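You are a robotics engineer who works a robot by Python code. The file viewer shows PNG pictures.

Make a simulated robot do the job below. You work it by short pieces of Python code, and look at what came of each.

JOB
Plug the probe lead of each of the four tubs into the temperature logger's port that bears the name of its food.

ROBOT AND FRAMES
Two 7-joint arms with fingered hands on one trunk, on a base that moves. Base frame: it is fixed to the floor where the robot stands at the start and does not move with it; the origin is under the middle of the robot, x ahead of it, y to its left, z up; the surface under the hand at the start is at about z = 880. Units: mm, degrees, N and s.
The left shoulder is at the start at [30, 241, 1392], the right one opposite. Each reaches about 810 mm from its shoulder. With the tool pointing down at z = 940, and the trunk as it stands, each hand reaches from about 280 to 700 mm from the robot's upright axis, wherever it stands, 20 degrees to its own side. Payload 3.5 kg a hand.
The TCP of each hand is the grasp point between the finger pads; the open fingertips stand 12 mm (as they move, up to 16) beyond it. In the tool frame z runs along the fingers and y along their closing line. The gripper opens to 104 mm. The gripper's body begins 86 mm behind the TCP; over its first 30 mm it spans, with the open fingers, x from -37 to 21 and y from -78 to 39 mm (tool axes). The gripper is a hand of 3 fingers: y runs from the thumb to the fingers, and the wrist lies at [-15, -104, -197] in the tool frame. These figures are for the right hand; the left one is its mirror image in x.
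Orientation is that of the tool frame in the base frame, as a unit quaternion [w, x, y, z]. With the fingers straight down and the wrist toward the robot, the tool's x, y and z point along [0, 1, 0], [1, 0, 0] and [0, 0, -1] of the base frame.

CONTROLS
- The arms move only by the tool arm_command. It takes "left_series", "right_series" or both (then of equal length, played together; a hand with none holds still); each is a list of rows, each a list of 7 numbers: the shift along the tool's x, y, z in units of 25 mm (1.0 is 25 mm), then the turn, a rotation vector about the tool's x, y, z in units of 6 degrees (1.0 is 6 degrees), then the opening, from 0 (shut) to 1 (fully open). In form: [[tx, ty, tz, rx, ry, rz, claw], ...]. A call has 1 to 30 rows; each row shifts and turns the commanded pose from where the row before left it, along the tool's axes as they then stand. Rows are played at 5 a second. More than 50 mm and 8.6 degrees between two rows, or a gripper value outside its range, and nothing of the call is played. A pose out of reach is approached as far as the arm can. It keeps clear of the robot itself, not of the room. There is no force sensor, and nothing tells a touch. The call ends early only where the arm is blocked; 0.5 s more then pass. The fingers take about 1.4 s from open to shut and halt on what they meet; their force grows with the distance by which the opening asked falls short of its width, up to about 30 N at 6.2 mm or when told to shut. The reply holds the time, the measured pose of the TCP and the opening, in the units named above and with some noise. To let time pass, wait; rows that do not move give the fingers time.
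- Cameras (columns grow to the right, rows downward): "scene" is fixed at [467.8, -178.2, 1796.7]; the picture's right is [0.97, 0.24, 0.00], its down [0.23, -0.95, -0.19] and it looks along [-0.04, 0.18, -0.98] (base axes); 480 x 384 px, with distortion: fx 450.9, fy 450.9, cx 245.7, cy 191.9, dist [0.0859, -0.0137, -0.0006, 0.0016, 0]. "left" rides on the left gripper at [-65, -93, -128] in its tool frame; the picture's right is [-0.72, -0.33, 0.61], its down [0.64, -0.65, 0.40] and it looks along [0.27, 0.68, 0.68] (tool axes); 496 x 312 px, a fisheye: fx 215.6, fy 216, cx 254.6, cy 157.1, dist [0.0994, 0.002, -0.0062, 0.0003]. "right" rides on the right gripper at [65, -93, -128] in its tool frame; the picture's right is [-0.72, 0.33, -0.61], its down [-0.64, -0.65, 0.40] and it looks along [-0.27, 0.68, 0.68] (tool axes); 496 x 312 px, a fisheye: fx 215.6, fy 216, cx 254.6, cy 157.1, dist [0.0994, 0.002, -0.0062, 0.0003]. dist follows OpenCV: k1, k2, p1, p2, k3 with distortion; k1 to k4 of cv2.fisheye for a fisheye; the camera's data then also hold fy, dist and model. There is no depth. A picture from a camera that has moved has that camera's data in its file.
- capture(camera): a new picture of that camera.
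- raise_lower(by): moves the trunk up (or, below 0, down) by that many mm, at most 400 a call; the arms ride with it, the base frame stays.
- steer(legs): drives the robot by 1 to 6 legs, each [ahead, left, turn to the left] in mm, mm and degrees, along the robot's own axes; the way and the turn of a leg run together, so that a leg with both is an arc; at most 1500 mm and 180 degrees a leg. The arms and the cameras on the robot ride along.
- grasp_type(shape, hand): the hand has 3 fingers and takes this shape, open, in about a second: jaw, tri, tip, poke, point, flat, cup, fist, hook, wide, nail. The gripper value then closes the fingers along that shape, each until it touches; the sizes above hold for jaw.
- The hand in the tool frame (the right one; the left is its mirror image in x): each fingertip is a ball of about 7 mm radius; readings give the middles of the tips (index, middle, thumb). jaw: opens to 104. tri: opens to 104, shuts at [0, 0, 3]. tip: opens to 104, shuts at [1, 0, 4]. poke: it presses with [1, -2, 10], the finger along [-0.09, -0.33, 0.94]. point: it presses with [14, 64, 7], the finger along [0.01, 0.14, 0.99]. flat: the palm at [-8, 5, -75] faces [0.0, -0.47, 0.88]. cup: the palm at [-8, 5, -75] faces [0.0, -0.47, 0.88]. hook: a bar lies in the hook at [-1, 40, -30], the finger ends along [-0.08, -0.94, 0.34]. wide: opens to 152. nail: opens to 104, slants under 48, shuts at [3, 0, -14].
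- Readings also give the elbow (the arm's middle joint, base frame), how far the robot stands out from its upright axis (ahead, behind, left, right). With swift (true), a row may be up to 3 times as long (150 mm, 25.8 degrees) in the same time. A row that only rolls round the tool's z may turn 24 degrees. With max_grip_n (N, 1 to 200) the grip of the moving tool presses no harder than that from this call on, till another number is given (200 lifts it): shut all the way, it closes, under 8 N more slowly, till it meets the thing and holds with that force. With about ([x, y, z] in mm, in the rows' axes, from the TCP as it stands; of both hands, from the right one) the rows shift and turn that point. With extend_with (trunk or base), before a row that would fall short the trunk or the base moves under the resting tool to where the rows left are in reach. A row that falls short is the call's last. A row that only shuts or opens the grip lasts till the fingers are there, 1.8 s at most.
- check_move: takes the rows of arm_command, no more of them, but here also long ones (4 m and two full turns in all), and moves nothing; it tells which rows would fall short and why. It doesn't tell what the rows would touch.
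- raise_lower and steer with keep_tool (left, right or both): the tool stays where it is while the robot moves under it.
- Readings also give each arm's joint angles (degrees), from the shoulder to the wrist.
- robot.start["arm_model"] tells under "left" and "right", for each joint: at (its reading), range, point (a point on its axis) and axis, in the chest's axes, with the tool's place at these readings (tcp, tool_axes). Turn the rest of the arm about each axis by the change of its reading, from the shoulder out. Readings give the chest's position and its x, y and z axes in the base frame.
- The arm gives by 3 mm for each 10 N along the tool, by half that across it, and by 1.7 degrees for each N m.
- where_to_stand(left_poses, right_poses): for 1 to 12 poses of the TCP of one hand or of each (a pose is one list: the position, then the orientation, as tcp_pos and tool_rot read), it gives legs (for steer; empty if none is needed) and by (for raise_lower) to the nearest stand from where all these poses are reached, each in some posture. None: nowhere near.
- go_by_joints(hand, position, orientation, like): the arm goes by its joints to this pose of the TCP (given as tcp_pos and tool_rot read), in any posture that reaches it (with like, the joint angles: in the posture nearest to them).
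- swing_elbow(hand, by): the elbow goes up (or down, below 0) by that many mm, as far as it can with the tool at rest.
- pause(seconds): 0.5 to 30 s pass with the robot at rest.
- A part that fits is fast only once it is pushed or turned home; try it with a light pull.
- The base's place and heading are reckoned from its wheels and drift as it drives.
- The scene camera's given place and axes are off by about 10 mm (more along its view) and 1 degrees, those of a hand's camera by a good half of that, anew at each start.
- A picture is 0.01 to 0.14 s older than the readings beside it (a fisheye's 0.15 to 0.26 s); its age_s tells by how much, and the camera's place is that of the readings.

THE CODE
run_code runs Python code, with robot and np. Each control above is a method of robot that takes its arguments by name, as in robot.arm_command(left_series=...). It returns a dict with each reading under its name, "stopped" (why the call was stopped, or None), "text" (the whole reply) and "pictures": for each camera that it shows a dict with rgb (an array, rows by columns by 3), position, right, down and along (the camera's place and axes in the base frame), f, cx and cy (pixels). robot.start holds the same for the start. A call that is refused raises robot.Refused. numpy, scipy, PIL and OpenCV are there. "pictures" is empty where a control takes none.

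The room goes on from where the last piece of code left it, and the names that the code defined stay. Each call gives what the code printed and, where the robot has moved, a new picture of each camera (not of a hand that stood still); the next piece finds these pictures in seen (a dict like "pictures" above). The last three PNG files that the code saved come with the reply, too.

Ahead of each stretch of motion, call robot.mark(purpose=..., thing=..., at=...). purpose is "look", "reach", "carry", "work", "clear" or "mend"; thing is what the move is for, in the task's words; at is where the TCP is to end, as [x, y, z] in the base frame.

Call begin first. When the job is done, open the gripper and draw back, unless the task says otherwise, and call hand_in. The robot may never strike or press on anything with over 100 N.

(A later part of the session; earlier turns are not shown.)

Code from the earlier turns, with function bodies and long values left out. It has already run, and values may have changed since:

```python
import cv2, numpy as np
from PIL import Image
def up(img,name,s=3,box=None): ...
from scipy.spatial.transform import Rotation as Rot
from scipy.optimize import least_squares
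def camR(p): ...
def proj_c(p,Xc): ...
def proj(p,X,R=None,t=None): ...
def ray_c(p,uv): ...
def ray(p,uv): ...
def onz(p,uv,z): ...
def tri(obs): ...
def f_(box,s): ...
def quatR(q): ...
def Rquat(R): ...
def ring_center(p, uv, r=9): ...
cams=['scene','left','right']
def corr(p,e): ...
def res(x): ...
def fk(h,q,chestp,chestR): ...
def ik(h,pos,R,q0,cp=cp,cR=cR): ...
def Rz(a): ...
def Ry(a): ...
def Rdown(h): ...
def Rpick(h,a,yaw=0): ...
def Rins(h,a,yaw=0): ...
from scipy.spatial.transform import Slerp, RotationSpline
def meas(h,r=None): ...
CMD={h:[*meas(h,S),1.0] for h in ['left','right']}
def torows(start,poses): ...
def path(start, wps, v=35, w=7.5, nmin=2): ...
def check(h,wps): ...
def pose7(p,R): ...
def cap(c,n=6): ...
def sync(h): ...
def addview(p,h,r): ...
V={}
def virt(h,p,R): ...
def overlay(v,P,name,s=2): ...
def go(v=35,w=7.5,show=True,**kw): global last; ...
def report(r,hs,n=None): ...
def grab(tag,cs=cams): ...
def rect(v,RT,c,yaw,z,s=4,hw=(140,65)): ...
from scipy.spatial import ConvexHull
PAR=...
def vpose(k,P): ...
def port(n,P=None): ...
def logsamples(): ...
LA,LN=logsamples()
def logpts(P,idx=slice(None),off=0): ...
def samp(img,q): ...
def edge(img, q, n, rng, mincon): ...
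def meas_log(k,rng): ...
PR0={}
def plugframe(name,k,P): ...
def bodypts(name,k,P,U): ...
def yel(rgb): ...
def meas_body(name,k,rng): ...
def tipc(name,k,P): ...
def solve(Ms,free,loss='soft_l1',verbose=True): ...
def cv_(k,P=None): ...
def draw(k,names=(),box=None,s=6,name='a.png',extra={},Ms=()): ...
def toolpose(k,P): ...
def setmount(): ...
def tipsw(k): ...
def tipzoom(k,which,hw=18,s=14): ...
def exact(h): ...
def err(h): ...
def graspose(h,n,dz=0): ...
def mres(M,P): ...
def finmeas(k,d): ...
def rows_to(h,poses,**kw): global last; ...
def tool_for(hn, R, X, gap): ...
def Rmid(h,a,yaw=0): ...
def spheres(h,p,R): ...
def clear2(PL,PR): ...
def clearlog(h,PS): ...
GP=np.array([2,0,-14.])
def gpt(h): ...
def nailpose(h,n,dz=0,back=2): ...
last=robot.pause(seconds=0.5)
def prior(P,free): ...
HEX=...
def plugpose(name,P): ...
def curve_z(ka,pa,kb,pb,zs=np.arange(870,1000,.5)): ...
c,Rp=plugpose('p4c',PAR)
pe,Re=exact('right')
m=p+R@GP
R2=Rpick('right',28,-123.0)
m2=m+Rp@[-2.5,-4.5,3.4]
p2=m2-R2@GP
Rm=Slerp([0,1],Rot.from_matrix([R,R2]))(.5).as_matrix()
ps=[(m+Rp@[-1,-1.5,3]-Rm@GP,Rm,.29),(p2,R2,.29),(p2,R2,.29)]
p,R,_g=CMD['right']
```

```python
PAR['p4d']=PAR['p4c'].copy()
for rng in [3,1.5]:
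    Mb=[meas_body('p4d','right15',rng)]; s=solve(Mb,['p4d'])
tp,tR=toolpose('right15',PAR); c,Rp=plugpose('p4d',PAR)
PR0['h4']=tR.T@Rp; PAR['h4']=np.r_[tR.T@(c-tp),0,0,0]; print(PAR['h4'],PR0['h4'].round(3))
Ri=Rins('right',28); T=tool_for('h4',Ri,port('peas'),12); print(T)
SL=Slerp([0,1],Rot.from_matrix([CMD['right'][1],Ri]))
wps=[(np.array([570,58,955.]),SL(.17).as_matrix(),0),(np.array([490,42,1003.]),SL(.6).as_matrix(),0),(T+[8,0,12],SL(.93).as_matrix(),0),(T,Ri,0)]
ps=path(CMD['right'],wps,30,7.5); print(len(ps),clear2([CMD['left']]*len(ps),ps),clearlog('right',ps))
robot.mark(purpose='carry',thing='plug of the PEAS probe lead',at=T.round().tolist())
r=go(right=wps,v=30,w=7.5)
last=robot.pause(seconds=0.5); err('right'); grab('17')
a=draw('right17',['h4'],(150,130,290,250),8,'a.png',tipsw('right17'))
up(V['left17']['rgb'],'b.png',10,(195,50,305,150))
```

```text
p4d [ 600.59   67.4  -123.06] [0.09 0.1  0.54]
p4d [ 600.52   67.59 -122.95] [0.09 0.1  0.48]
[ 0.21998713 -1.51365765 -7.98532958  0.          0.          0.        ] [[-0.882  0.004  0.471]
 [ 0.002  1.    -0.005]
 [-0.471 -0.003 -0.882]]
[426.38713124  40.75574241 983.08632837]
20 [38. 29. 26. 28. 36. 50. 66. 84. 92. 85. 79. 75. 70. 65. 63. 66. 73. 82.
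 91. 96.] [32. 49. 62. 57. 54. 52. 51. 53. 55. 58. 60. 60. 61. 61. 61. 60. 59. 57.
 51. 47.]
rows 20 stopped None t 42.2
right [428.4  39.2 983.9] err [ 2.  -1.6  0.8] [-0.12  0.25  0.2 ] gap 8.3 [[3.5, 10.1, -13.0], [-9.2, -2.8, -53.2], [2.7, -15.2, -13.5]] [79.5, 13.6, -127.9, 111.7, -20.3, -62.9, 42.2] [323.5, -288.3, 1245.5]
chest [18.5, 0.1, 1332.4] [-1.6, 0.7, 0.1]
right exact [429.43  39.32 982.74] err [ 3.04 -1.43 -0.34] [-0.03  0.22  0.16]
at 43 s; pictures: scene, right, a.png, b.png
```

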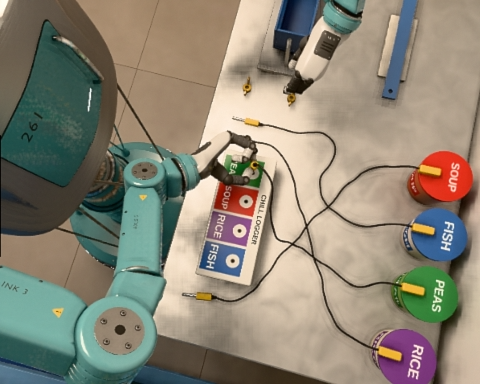

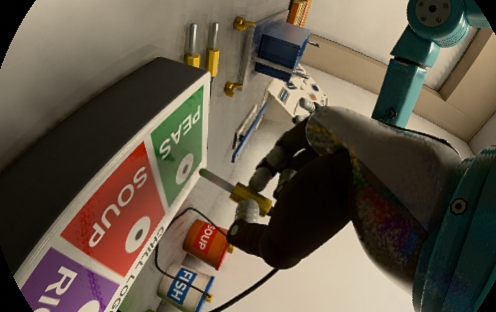

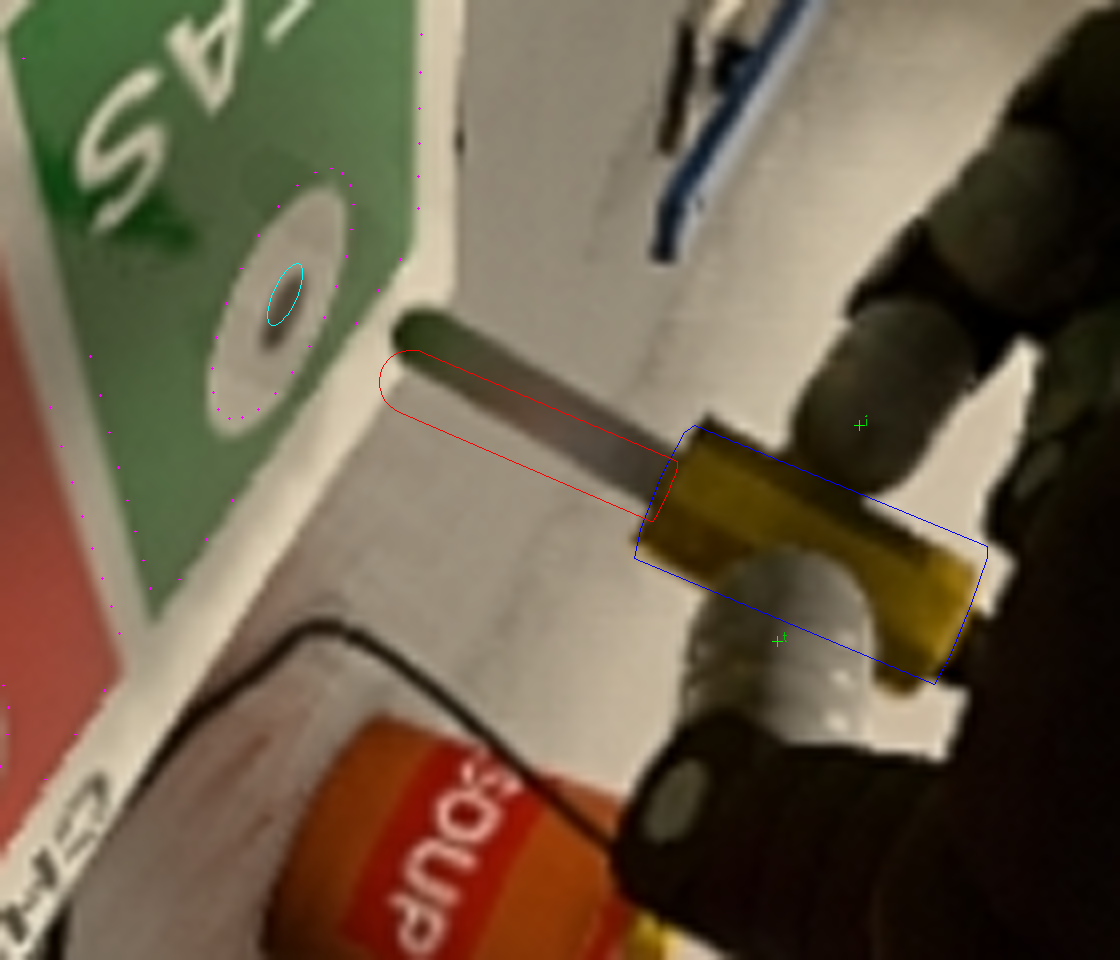

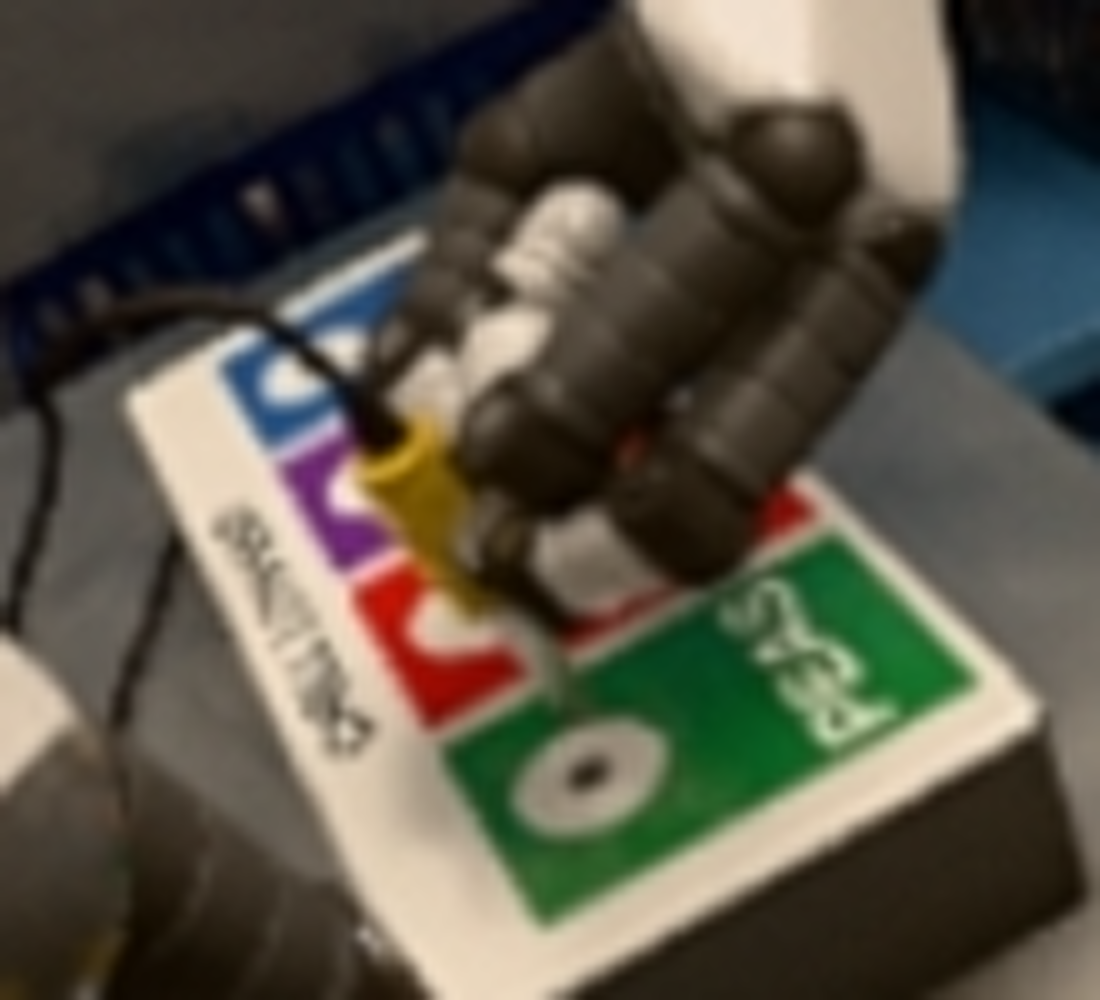

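```python
def cedge(rgb,q,n,rng,mincon=18):
    t=np.arange(-rng-1.5,rng+1.5001,.25); Q=q[:,None]+t[None,:,None]*n[:,None]; im=np.sqrt(rgb.astype(float)*255)
    pr=np.stack([samp(im[...,c],Q) for c in range(3)],-1); g=np.linalg.norm(np.gradient(pr,axis=1),axis=2); g=cv2.GaussianBlur(g,(7,1),1.2)
    gi=g.copy(); gi[:,:6]=-1; gi[:,-6:]=-1; j=gi.argmax(1); i=np.arange(len(q)); a,b,c=g[i,j-1],g[i,j],g[i,j+1]
    off=t[j]+.25*np.clip(.5*(a-c)/np.minimum(a-2*b+c,-1e-9),-1,1)
    con=np.linalg.norm(pr[i,np.minimum(j+5,len(t)-1)]-pr[i,np.maximum(j-5,0)],axis=1)
    return off,(con>mincon)&(j>6)&(j<len(t)-7)
def pinpts(name,k,P,A):
    # A rows: (distance from the ball's centre toward the body, angle round the outline; 0 = the very end)
    c,R=plugframe(name,k,P); tc=tipc(name,k,P); t=vpose(k,P)[1]; C=tc+A[:,:1]*R[:,0]
    w=C-t; w/=np.linalg.norm(w,axis=1)[:,None]; s=np.cross(w,R[:,0]); s/=np.linalg.norm(s,axis=1)[:,None]; e=np.cross(w,s)
    e*=np.sign(-(e@R[:,0]))[:,None]
    return C+P['pm'][3]*(np.cos(A[:,1:])*e+np.sin(A[:,1:])*s),C
def meas_pin(name,k,rng,smin=0,tip=True,mincon=18):
    A=[[d,a] for d in np.arange(smin,24,1.2) for a in(np.pi/2,-np.pi/2)]+([[0,a] for a in np.radians(np.arange(-70,71,14))] if tip else []); A=np.array(A)
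    v=V[k];RT=vpose(k,PAR); X,C=pinpts(name,k,PAR,A); q=proj(v,X,*RT); n=q-proj(v,C,*RT); n/=np.linalg.norm(n,axis=1)[:,None]
    off,ok=cedge(v['rgb'],q,n,rng,mincon); m=q+off[:,None]*n
    return dict(kind='pin',k=k,name=name,A=A[ok],m=m[ok],n=n[ok])
def meas_body2(name,k,rng,ythr=70):
    v=V[k];RT=vpose(k,PAR); q=proj(v,bodypts(name,k,PAR,HEX),*RT); hv=ConvexHull(q).vertices; U=[];N=[]
    for a,b in zip(hv,np.roll(hv,-1)):
        L=np.linalg.norm(q[b]-q[a]); d=(q[b]-q[a])/L; n=np.array([-d[1],d[0]]); n*=np.sign(n@(q.mean(0)-q[a])); m=int(L/1.0)
        for t in (np.arange(m)+.5)/max(m,1):
            if min(t,1-t)*L>.8: U.append(HEX[a]*(1-t)+HEX[b]*t);N.append(n)
    U=np.array(U);n=np.array(N); qq=proj(v,bodypts(name,k,PAR,U),*RT); y1=yel(v['rgb'])
    off,ok=cedge(v['rgb'],qq,n,rng); m=qq+off[:,None]*n; yi=samp(y1,m+1.5*n); ok&=(yi>ythr)&(yi>samp(y1,m-1.8*n)+25)
    return dict(kind='body',k=k,name=name,U=U[ok],m=m[ok],n=n[ok])
_m2=mres
def mres(M,P):
    if M['kind']=='pin':
        k=M['k']; return ((proj(V[k],pinpts(M['name'],k,P,M['A'])[0],*vpose(k,P))-M['m'])*M['n']).sum(1)/.4
    if M['kind']=='axis':   # a point on the axis, s mm behind the body's middle
        k=M['k']; c,R=plugframe(M['name'],k,P); return (proj(V[k],c+R[:,0]*M['s'],*vpose(k,P))[0]-M['m'])/M.get('sd',.4)
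    if M['kind']=='fn': return M['f'](P)
    return _m2(M,P)
def fitview(k,wide=3):
    PAR['v_'+k]=np.zeros(6)
    for rng in [3.,1.8,1.2]:
        M=meas_log(k,rng)
        def f(x):
            P=dict(PAR);P['v_'+k]=x; r=mres(M,P); r=np.sign(r)*np.sqrt(4*np.log1p(r*r/4)); return np.r_[r,x/np.array([.5,.5,.5,.08,.08,.08])/wide]
        PAR['v_'+k]=least_squares(f,PAR['v_'+k]).x
    r=mres(M,PAR); sh=vpose(k,PAR)[1]-corr(V[k],PAR['m_'+V[k]['cam']])[1]
    print(k,'n',len(r),'rms',np.sqrt((r**2).mean()).round(2),'v',PAR['v_'+k].round(2),'shift',sh.round(2))
def tooltrue(k):
    # the tool's pose in the logger-fitted world
    v=V[k];h=v['cam']; R0,t0=corr(v,PAR['m_'+h]); R1,t1=vpose(k,PAR); p,R=toolpose(k,PAR); D=R1@R0.T; return t1+D@(p-t0),D@R
for k in ['right17','left17','scene17']: fitview(k)
tp,tR=tooltrue('right17'); print(tp,toolpose('right17',PAR)[0])
c,Rh=plugpose('h4',PAR); PR0['w']=tR@Rh; PAR['w']=np.r_[tp+tR@c,0,0,0]
g=f_((150,130),8); gl=f_((195,50),10)
M0=[dict(kind='tip',k='right17',name='w',m=g(423,337)),dict(kind='axis',k='right17',name='w',s=-15,m=g(672,478)),dict(kind='tip',k='left17',name='w',m=gl(568,700),sd=1),dict(kind='axis',k='left17',name='w',s=15,m=gl(397,452),sd=.7),
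    dict(kind='fn',f=lambda P:P['w'][3:]/30)]
s=solve(M0,['w'])
draw('right17',['w'],(150,130,290,250),8,'a.png');draw('left17',['w'],(220,80,275,140),16,'b.png');_=draw('scene17',['w'],(232,145,277,190),20,'c.png')
```

```text
right17 n 79 rms 0.65 v [ 0.46 -1.83  0.4  -0.1  -0.06 -0.01] shift [-1.01  1.61 -0.29]
left17 n 78 rms 0.29 v [-0.04 -0.16  0.36 -0.01  0.05 -0.02] shift [-0.03 -0.36 -0.15]
scene17 n 177 rms 0.34 v [ 0.05 -0.11  0.19 -0.01 -0.    0.01] shift [ 0.02  0.15 -0.17]
[428.59348533  40.64505834 982.41111896] [429.42759697  39.3245643  982.74287043]
w [ 4.2185e+02  3.9420e+01  9.8596e+02  1.6900e+00  8.0600e+00 -3.0000e-02] [ 0.84  0.75  0.28  2.56  1.68 29.92]
at 43 s; pictures: a.png, b.png, c.png
```

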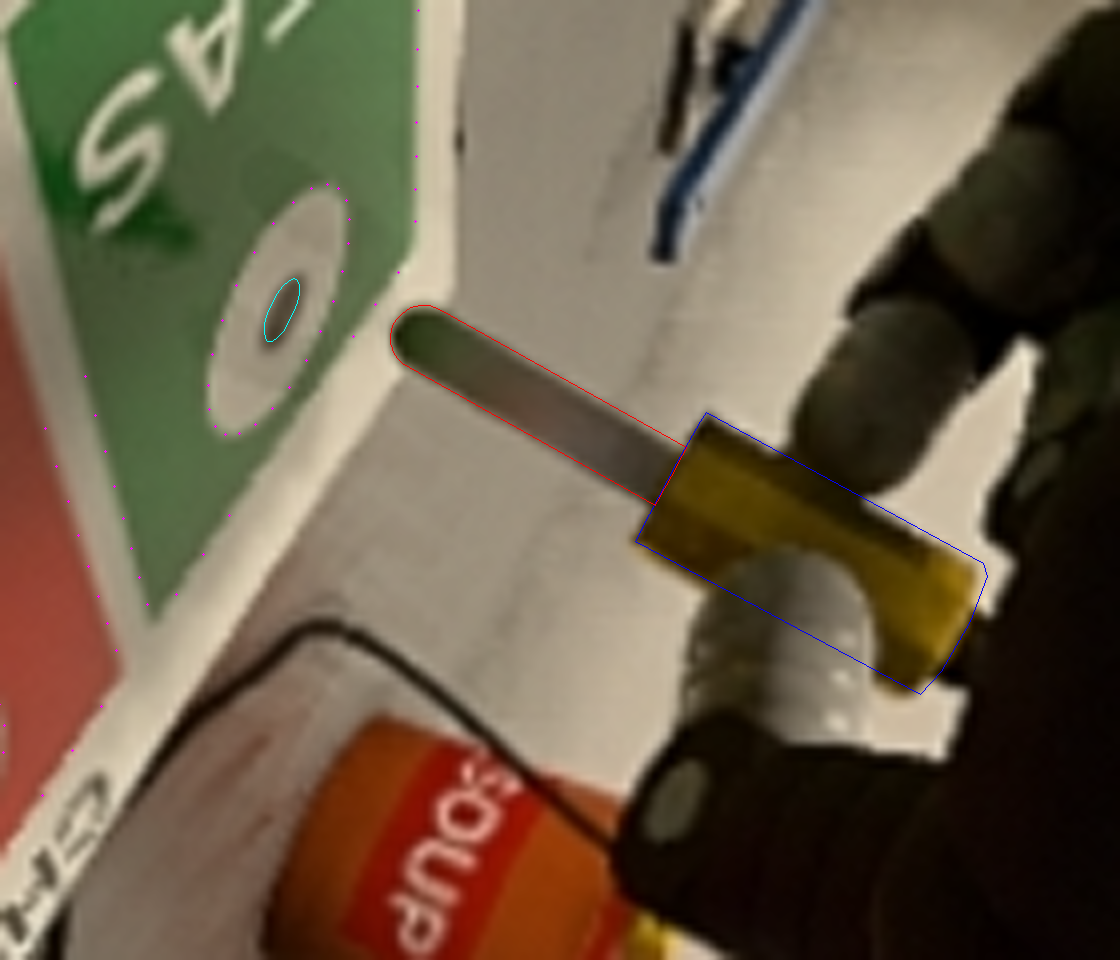

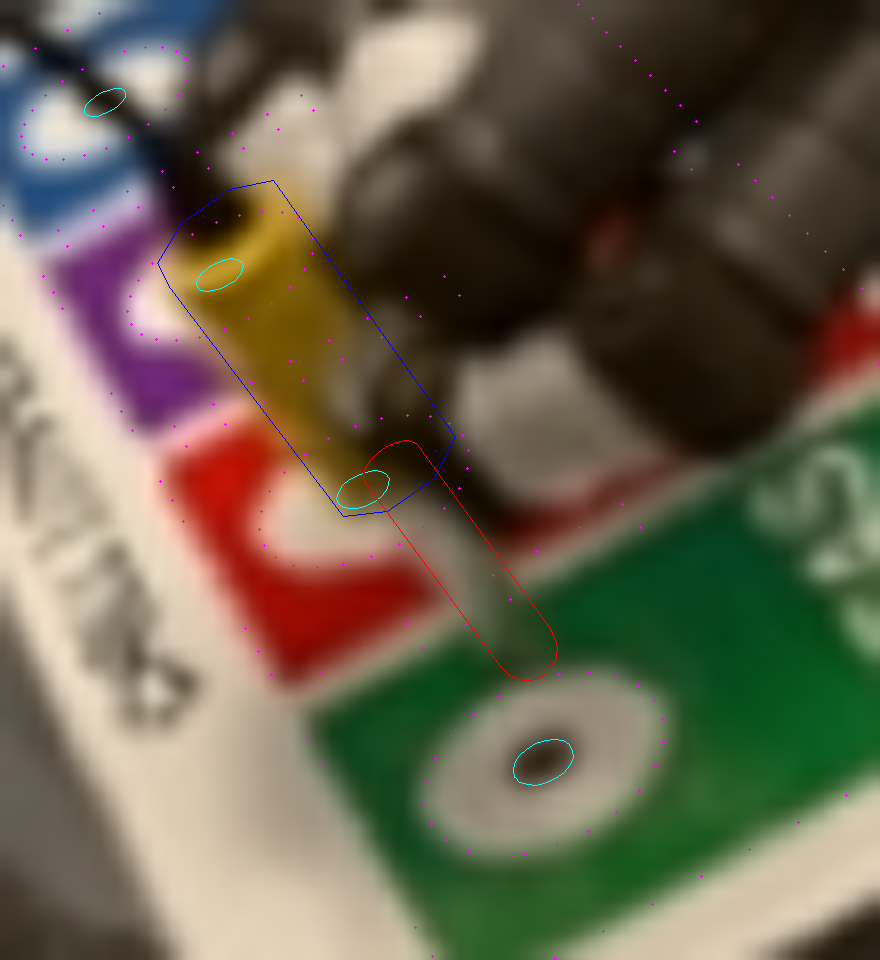

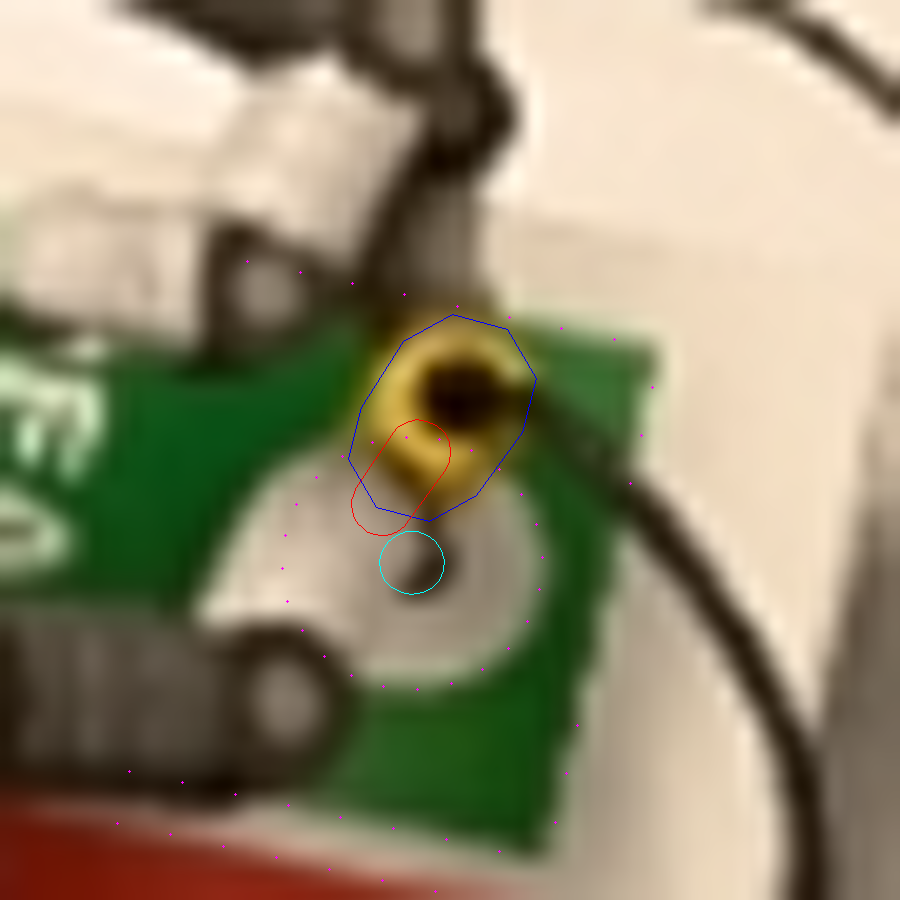

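```python
def axis_report(name,pn):
    c,R=plugpose(name,PAR); a=R[:,0]; end=c-a*45.1
    print('centre',c.round(2),'axis',a.round(3),'lean deg (x,y)',np.degrees(a[:2]).round(1),'end-port',(end-port(pn)).round(2)); return c,a,end
gs=f_((232,145),20)
Ms0=[dict(kind='axis',k='scene17',name='w',s=15,m=gs(449,405),sd=.25),dict(kind='fn',f=lambda P:P['w'][5:]/10)]
for rng in [1.5,1.2,1.2]:
    Me=[meas_pin('w','right17',rng),meas_body2('w','right17',rng),meas_body2('w','left17',rng)]
    s=solve(Me+Ms0+M0[2:4],['w'],verbose=True); axis_report('w','peas')
for M in Me+Ms0[:1]+M0[2:4]: r=mres(M,PAR); print(M['kind'],M['k'],len(r),r.mean().round(2),r.std().round(2))
draw('right17',['w'],(190,155,285,225),12,'a.png',Ms=Me);draw('left17',['w'],(220,80,275,140),16,'b.png',Ms=Me);_=draw('scene17',['w'],(232,145,277,190),20,'c.png')
```

```text
w [421.63  38.65 985.9    4.13   5.65   2.72] [0.18 0.13 0.09 0.38 0.49 3.26]
centre [421.63  38.65 985.9 ] axis [ 0.102 -0.066  0.993] lean deg (x,y) [ 5.9 -3.8] end-port [-2.28  2.49 11.7 ]
w [421.6   38.67 985.96   3.7    5.94  -2.48] [0.18 0.14 0.09 0.37 0.47 2.22]
centre [421.6   38.67 985.96] axis [ 0.105 -0.063  0.992] lean deg (x,y) [ 6.  -3.6] end-port [-2.41  2.39 11.75]
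w [421.46  38.56 985.96   3.94   5.69  -1.17] [0.17 0.13 0.09 0.37 0.47 2.56]
centre [421.46  38.56 985.96] axis [ 0.101 -0.066  0.993] lean deg (x,y) [ 5.8 -3.8] end-port [-2.38  2.41 11.75]
pin right17 51 0.3 0.39
body right17 64 -0.06 0.52
body left17 22 -0.23 0.71
axis scene17 2 -0.72 0.52
tip left17 2 0.9 0.39
axis left17 2 -1.26 0.64
at 43 s; pictures: a.png, b.png, c.png
```

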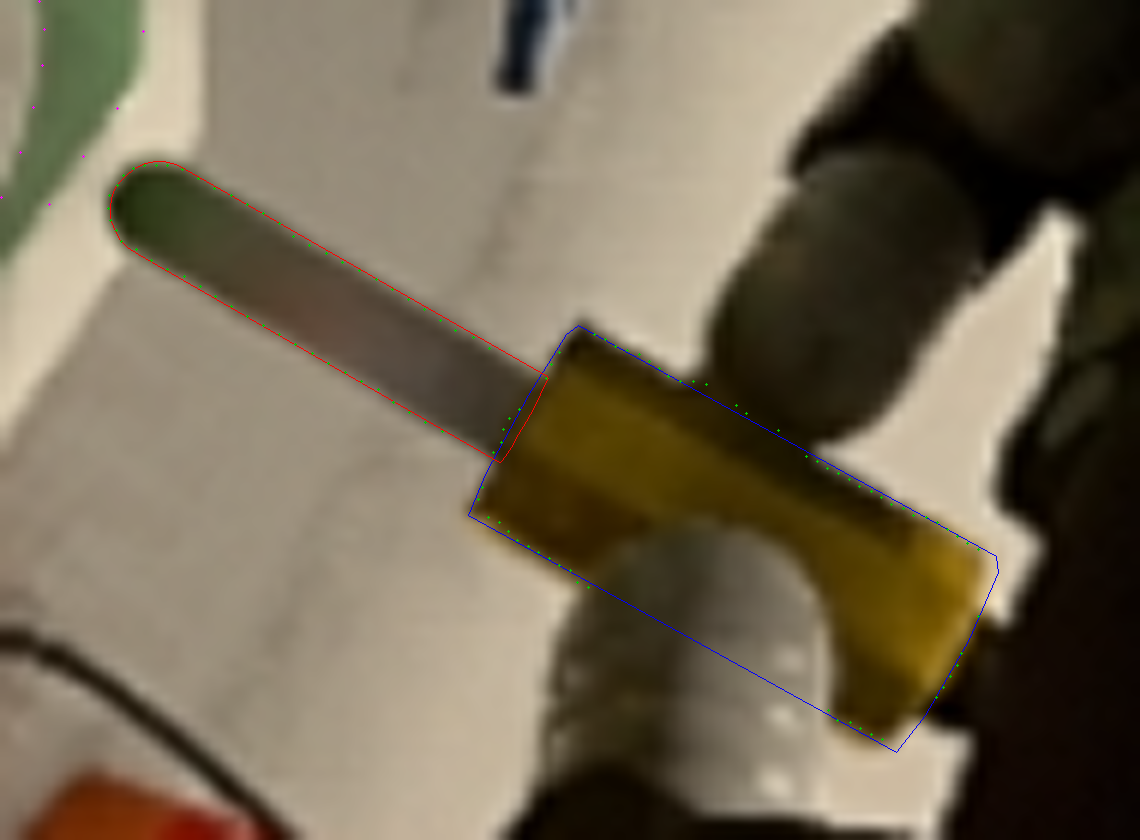

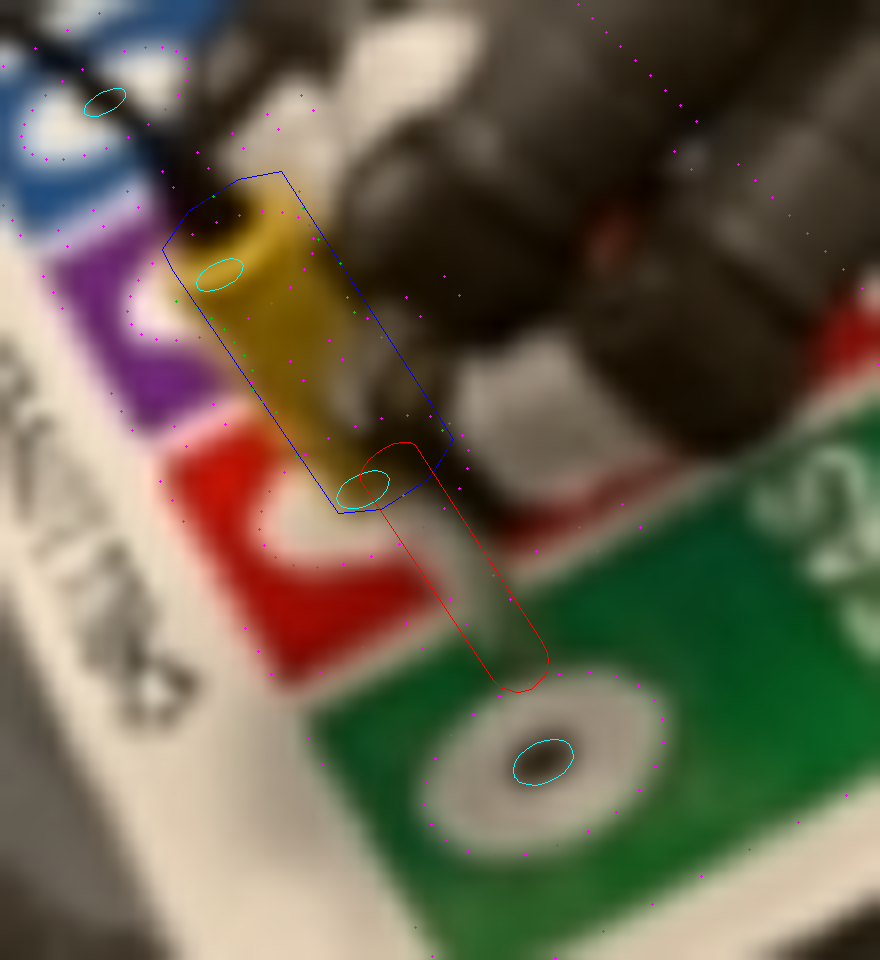

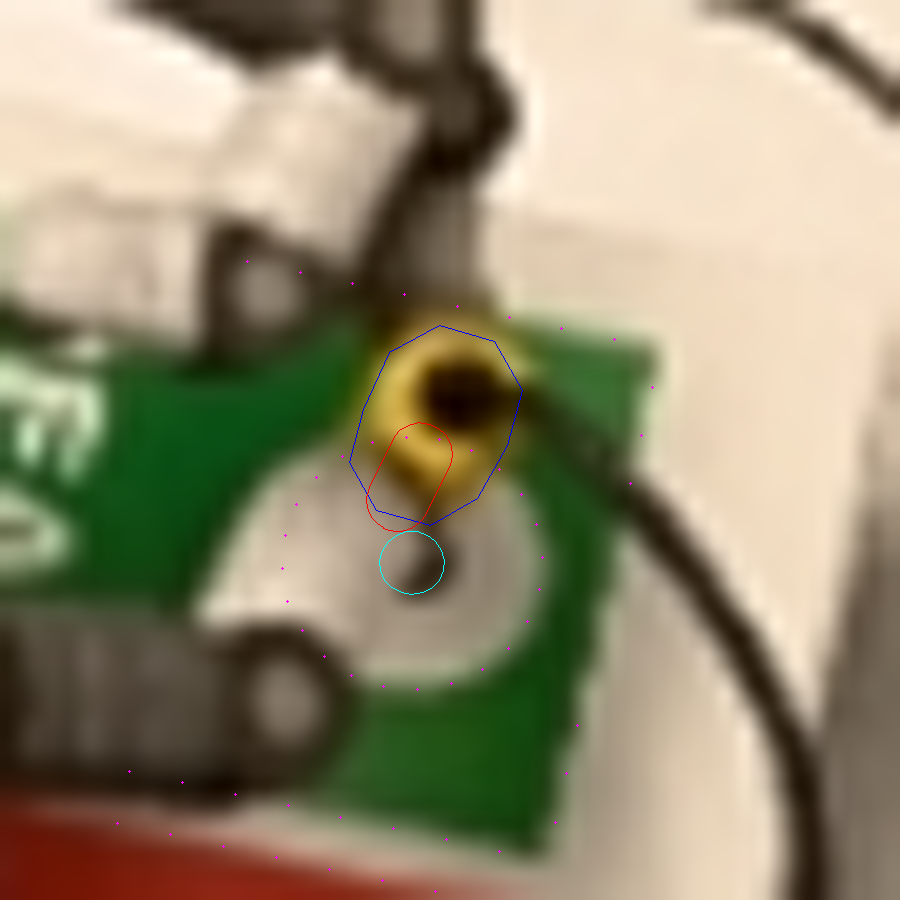

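```python
def align(h,name,pn,gap,rot=1.0,n=3,hold=2,**kw):
    c,Rw=plugpose(name,PAR); a=Rw[:,0]; end=c-a*45.1; ax=np.cross(a,[0,0,1.]); rv=ax/np.linalg.norm(ax)*np.arcsin(np.linalg.norm(ax))*rot
    d=port(pn)+[0,0,gap]-end; p,R,g=CMD[h]; tp=tooltrue(CUR[h])[0]; ps=[]
    for t in list(np.sin(np.linspace(0,np.pi/2,n+1)[1:])**1.5)+[1]*hold:
        D=Rot.from_rotvec(rv*t).as_matrix(); ps.append((p+(end+d*t+D@(tp-end)-tp),D@R,g))
    return rows_to(h,ps,**kw)
CUR={'right':'right17'}
def carryover(h,kold,knew):
    p0,R0=tooltrue(kold);p1,R1=tooltrue(knew); c,R=plugpose('w',PAR); D=R1@R0.T; PR0['w']=D@R; PAR['w']=np.r_[p1+D@(c-p0),0,0,0]; CUR[h]=knew
robot.mark(purpose='carry',thing='plug of the PEAS probe lead',at=[426,41,974])
r=align('right','w','peas',3.5,n=3,hold=3); err('right'); grab('18')
for c in cams: fitview(c+'18')
carryover('right','right17','right18'); axis_report('w','peas')
for rng in [2,1.2]:
    Me=[meas_pin('w','right18',rng),meas_body2('w','right18',rng),meas_body2('w','left18',rng)]
    s=solve(Me+Ms0[1:],['w'],verbose=True); axis_report('w','peas')
draw('right18',['w'],(175,150,285,225),11,'a.png',Ms=Me);draw('left18',['w'],(220,80,275,140),16,'b.png',Ms=Me);_=draw('scene18',['w'],(232,145,277,190),20,'c.png')
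```

```text
rows 6 stopped None t 43.9
right [425.   40.9 975.4] err [ 0.5 -0.2 -0.4] [0.18 0.39 0.23] gap 8.3 [[3.5, 10.1, -13.0], [-9.2, -2.8, -53.2], [2.7, -15.2, -13.5]] [73.9, 13.1, -126.3, 109.6, -24.1, -66.6, 34.4] [317.0, -283.7, 1218.6]
chest [17.1, -1.2, 1333.2] [-1.6, 0.7, 0.1]
right exact [424.42  40.27 975.17] err [-0.12 -0.84 -0.61] [0.23 0.45 0.22]
scene18 n 170 rms 0.36 v [ 0.06 -0.18  0.34 -0.01 -0.    0.01] shift [ 0.01  0.25 -0.3 ]
left18 n 69 rms 0.3 v [-0.09 -0.26  0.83 -0.04  0.05 -0.03] shift [-0.03 -0.77 -0.42]
right18 n 59 rms 0.71 v [-0.59 -0.99  1.13 -0.21 -0.01 -0.09] shift [ 0.38  1.17 -1.05]
centre [417.64  39.09 977.39] axis [ 0.002 -0.005  1.   ] lean deg (x,y) [ 0.1 -0.3] end-port [-1.73  0.18  2.85]
w [ 4.1745e+02  3.9040e+01  9.7734e+02 -2.8000e-01  8.8000e-01 -2.8300e+00] [0.22 0.17 0.09 0.4  0.54 2.05]
centre [417.45  39.04 977.34] axis [ 0.017 -0.001  1.   ] lean deg (x,y) [ 1. -0.] end-port [-2.6  -0.07  2.81]
w [ 4.1753e+02  3.9070e+01  9.7735e+02 -3.9000e-01  1.1000e+00 -1.2900e+00] [0.25 0.16 0.09 0.38 0.55 2.67]
centre [417.53  39.07 977.35] axis [0.021 0.001 1.   ] lean deg (x,y) [1.2 0.1] end-port [-2.71 -0.14  2.82]
at 44 s; pictures: scene, right, a.png, b.png, c.png
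```

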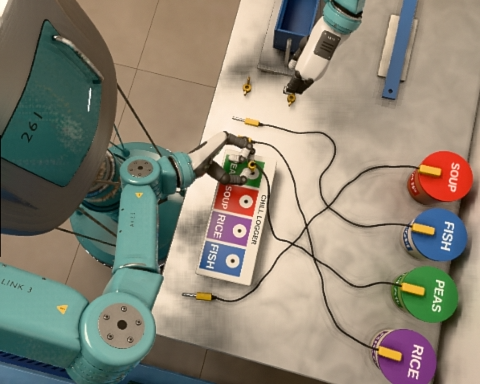

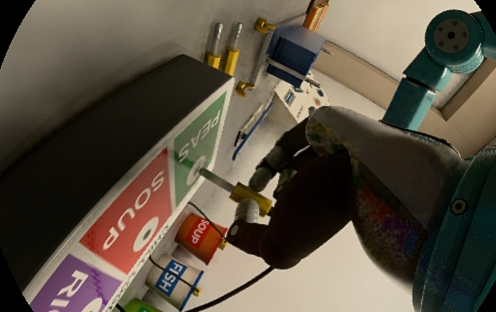

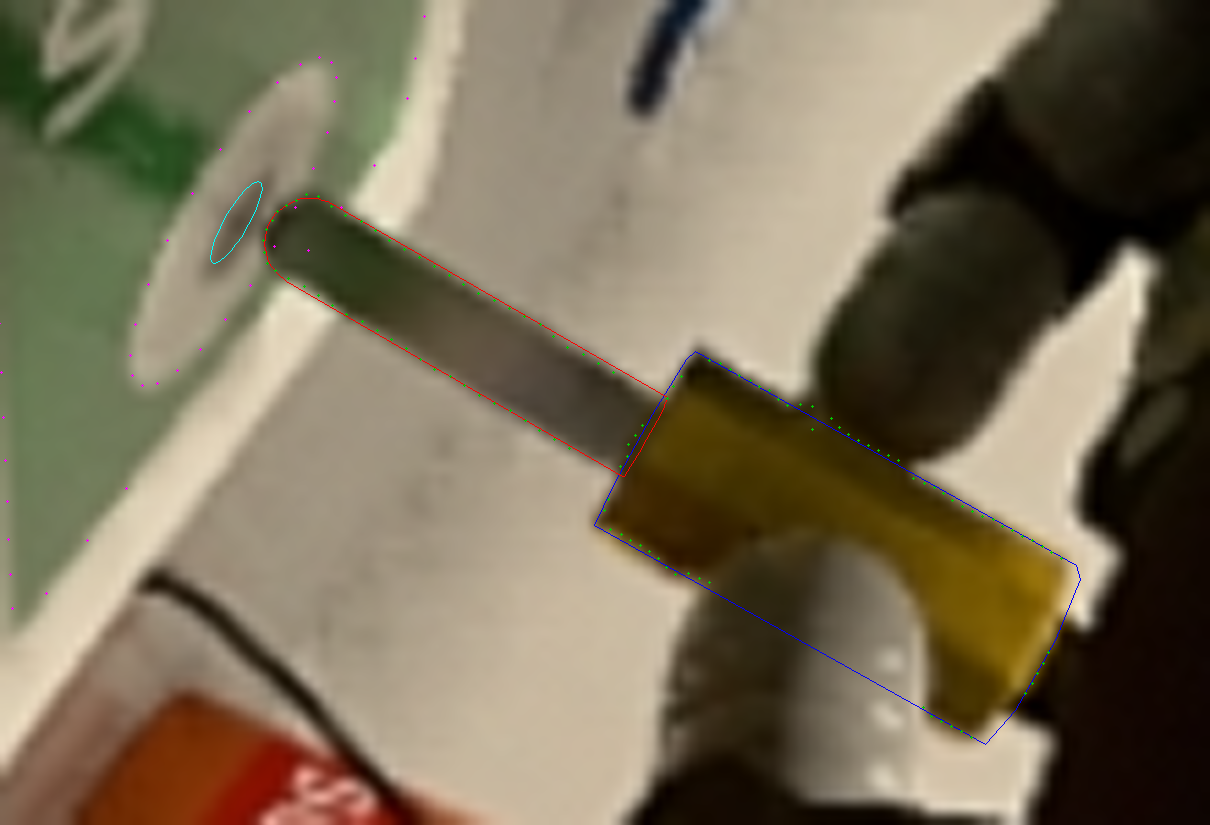

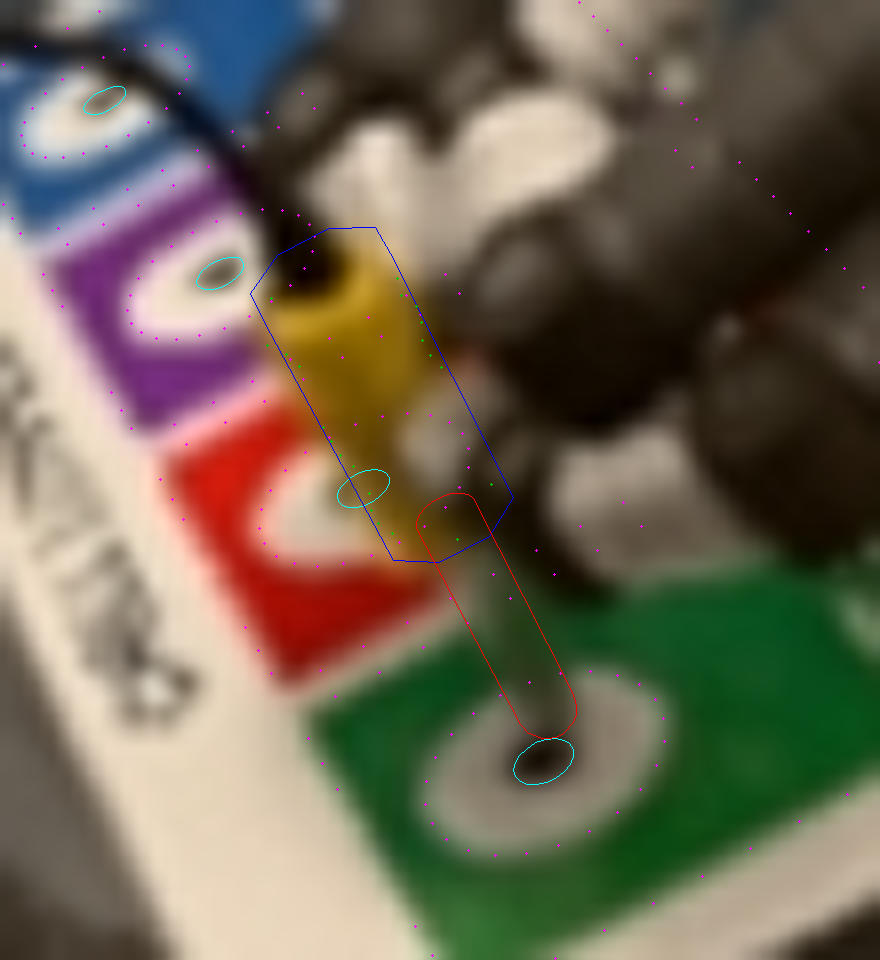

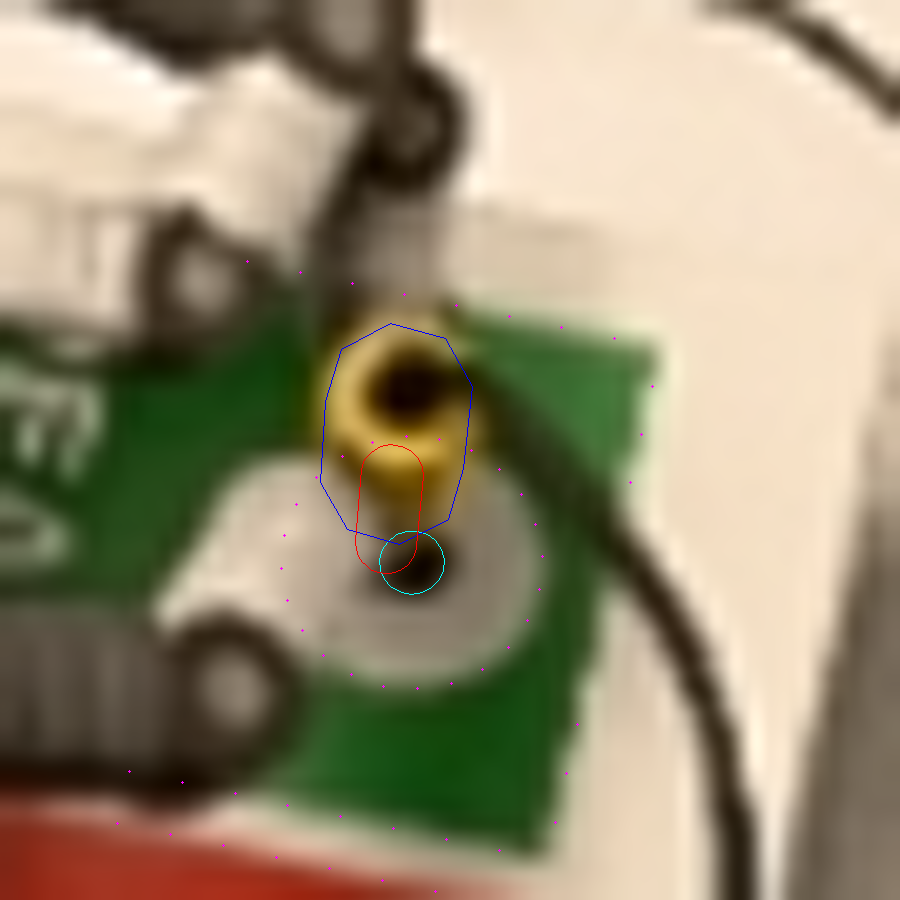

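```python
def meas_log(k,rng):
    v=V[k];RT=vpose(k,PAR); X=logpts(PAR); q=proj(v,X,*RT)
    T=np.c_[-LN[:,1],LN[:,0],0*LN[:,0]]@Rz(PAR['log'][3]).T
    tq=proj(v,X+T*.5,*RT)-q; n=np.c_[tq[:,1],-tq[:,0]]; n/=np.linalg.norm(n,axis=1)[:,None]
    dq=proj(v,logpts(PAR,off=1),*RT)-q; sc=(dq*n).sum(1); n*=np.sign(sc)[:,None]; sc=abs(sc)
    im=v['rgb'].astype(float); mn=im.min(2); sat=(im.max(2)-mn)/(im.max(2)+10)
    off,ok=edge(mn,q,n,rng,18); m=q+off[:,None]*n
    ok&=(samp(mn,m+1.3*n)>80)&(samp(sat,m+1.5*n)<.3)&(samp(mn,m-1.8*n)>4)&(samp(im.max(2),m-1.8*n)>70)&(sc*5.5>1.5)&(samp(im[...,0]-im[...,2]-1.5*abs(im[...,0]-im[...,1]),m-1.5*n)<50)
    return dict(kind='log',k=k,idx=np.where(ok)[0],m=m[ok],n=n[ok])
for c in ['right','left']: fitview(c+'18',wide=4)
for rng in [2,1.2]:
    Me=[meas_pin('w','right18',rng),meas_body2('w','right18',rng),meas_body2('w','left18',rng),meas_pin('w','left18',rng,mincon=12)]
    s=solve(Me+Ms0[1:]+[dict(kind='axis',k='scene18',name='w',s=15,m=gs(398,397),sd=.25)],['w'],verbose=False); axis_report('w','peas')
Me+=[meas_log('right18',1.2),meas_log('left18',1.2)]
draw('right18',['w'],(120,130,285,260),7,'a.png',Ms=Me);_=draw('left18',['w'],(230,90,275,140),20,'b.png',Ms=Me)
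```

```text
right18 n 137 rms 0.73 v [-0.51 -0.92  0.89 -0.12  0.03 -0.07] shift [ 0.23  0.98 -0.94]
left18 n 84 rms 0.44 v [ 0.04 -0.18  0.94 -0.02  0.03 -0.05] shift [-0.1  -0.75 -0.59]
centre [417.32  39.18 977.4 ] axis [0.03  0.006 1.   ] lean deg (x,y) [1.7 0.4] end-port [-3.31 -0.25  2.88]
centre [417.48  39.28 977.39] axis [0.024 0.003 1.   ] lean deg (x,y) [1.4 0.2] end-port [-2.89  0.02  2.86]
at 44 s; pictures: a.png, b.png
```

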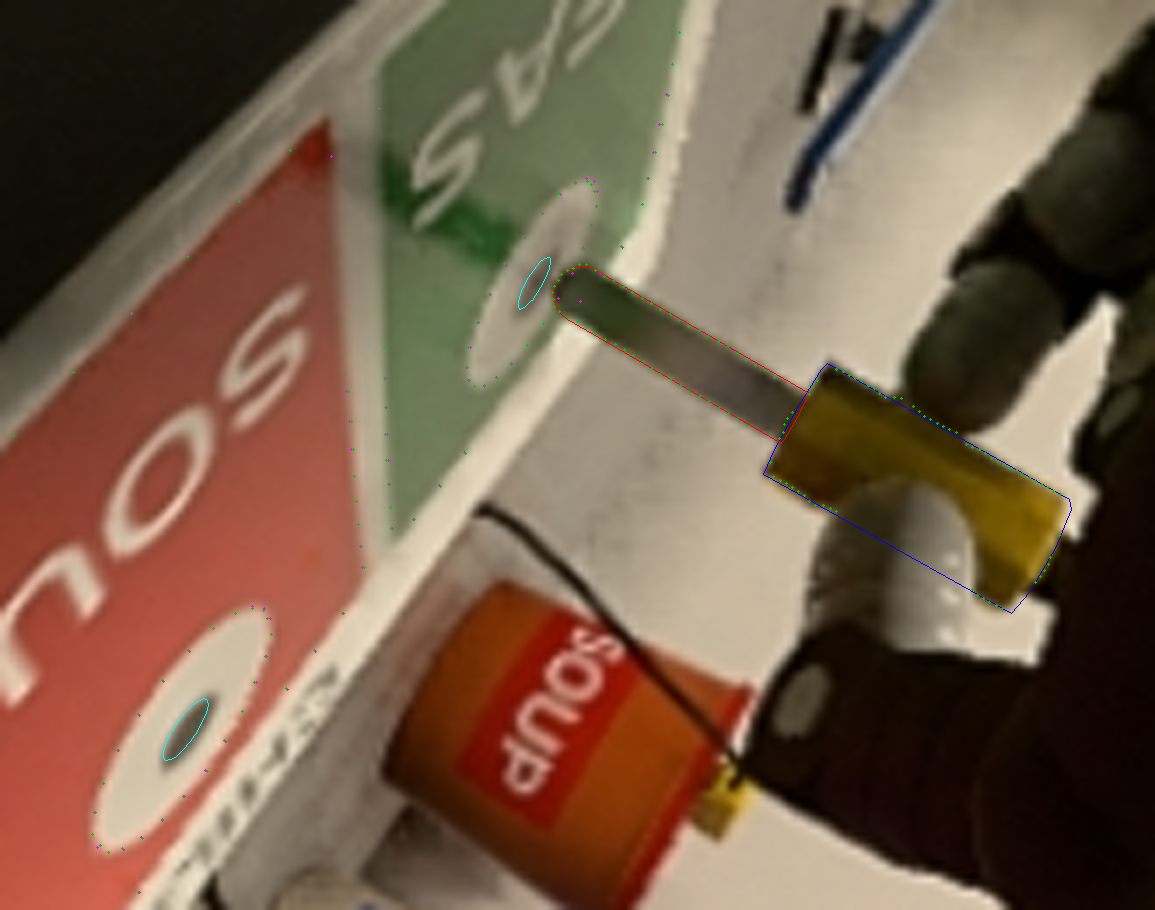

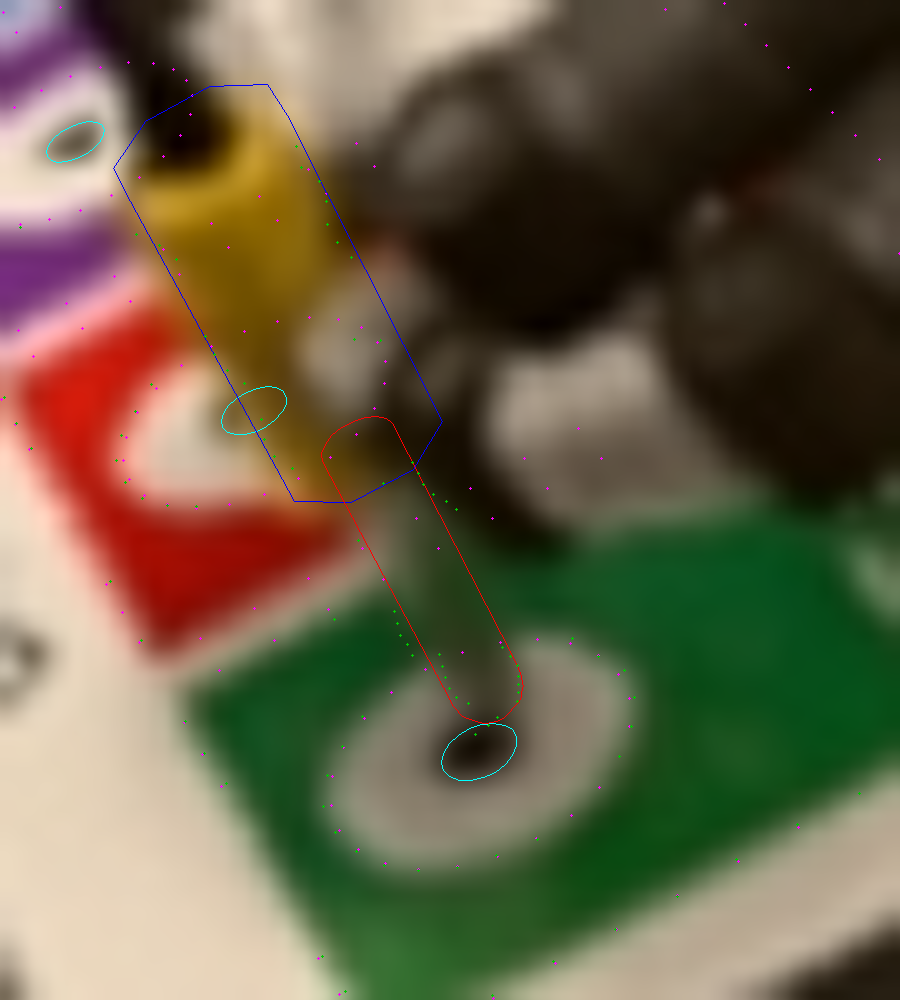

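```python
p,R,g=CMD['right']
robot.mark(purpose='work',thing='plug of the PEAS lead into the PEAS port',at=[427,41,941])
r=rows_to('right',[(p+np.array(d),R,0) for d in [(2,0,-.3),(2.7,0,-1.5),(2.7,0,-4),(2.7,0,-7),(2.7,0,-10),(2.7,0,-10),(2.7,0,-10)]]); err('right'); grab('19')
def look(h,tag,kold,pn,obs=None,show=True):
    o='left' if h=='right' else 'right'
    for c in [h,o]: fitview(c+tag,wide=4)
    carryover(h,kold,h+tag); print('rigid:',end=' '); axis_report('w',pn)
def boxaround(k,X,hw,hh):
    u=proj(V[k],X,*vpose(k,PAR))[0].round().astype(int); H,Wd=V[k]['rgb'].shape[:2]
    x0=int(np.clip(u[0]-hw,0,Wd-2*hw));y0=int(np.clip(u[1]-hh,0,H-2*hh)); return (x0,y0,x0+2*hw,y0+2*hh)
def show3(h,tag,pn,Ms=()):
    o='left' if h=='right' else 'right'; c,R=plugpose('w',PAR); X=(c+port(pn))/2+[0,0,5]
    a=draw(h+tag,['w'],boxaround(h+tag,X,60,45),10,'a.png',Ms=Ms)
    b=draw(o+tag,['w'],boxaround(o+tag,X,25,30),14,None,Ms=Ms); s=draw('scene'+tag,['w'],boxaround('scene'+tag,X,20,30),14,None)
    Image.fromarray(np.hstack([b,s])).save('b.png')
look('right','19','right18','peas'); show3('right','19','peas')
```

```text
rows 7 stopped None t 45.4
right [428.6  40.8 966.2] err [ 1.4 -0.3  0.4] [0.17 0.33 0.23] gap 8.1 [[3.5, 10.1, -13.0], [-9.2, -2.8, -53.2], [2.7, -15.2, -13.5]] [72.0, 13.4, -125.5, 107.7, -25.4, -65.2, 34.0] [308.4, -287.2, 1207.3]
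chest [17.3, -1.2, 1332.7] [-1.6, 0.7, 0.1]
right exact [427.17  40.47 965.62] err [-0.07 -0.65 -0.15] [0.27 0.29 0.19]
right19 n 123 rms 0.81 v [ 0.52 -0.8   0.76 -0.05 -0.09 -0.06] shift [-0.09  1.21  0.03]
left19 n 66 rms 0.72 v [-0.32  0.56  0.    0.1   0.1   0.03] shift [ 0.54  0.26 -0.23]
rigid: centre [419.9   39.72 968.4 ] axis [0.023 0.004 1.   ] lean deg (x,y) [1.3 0.2] end-port [-0.42  0.42 -6.13]
at 46 s; pictures: scene, right, a.png, b.png
```

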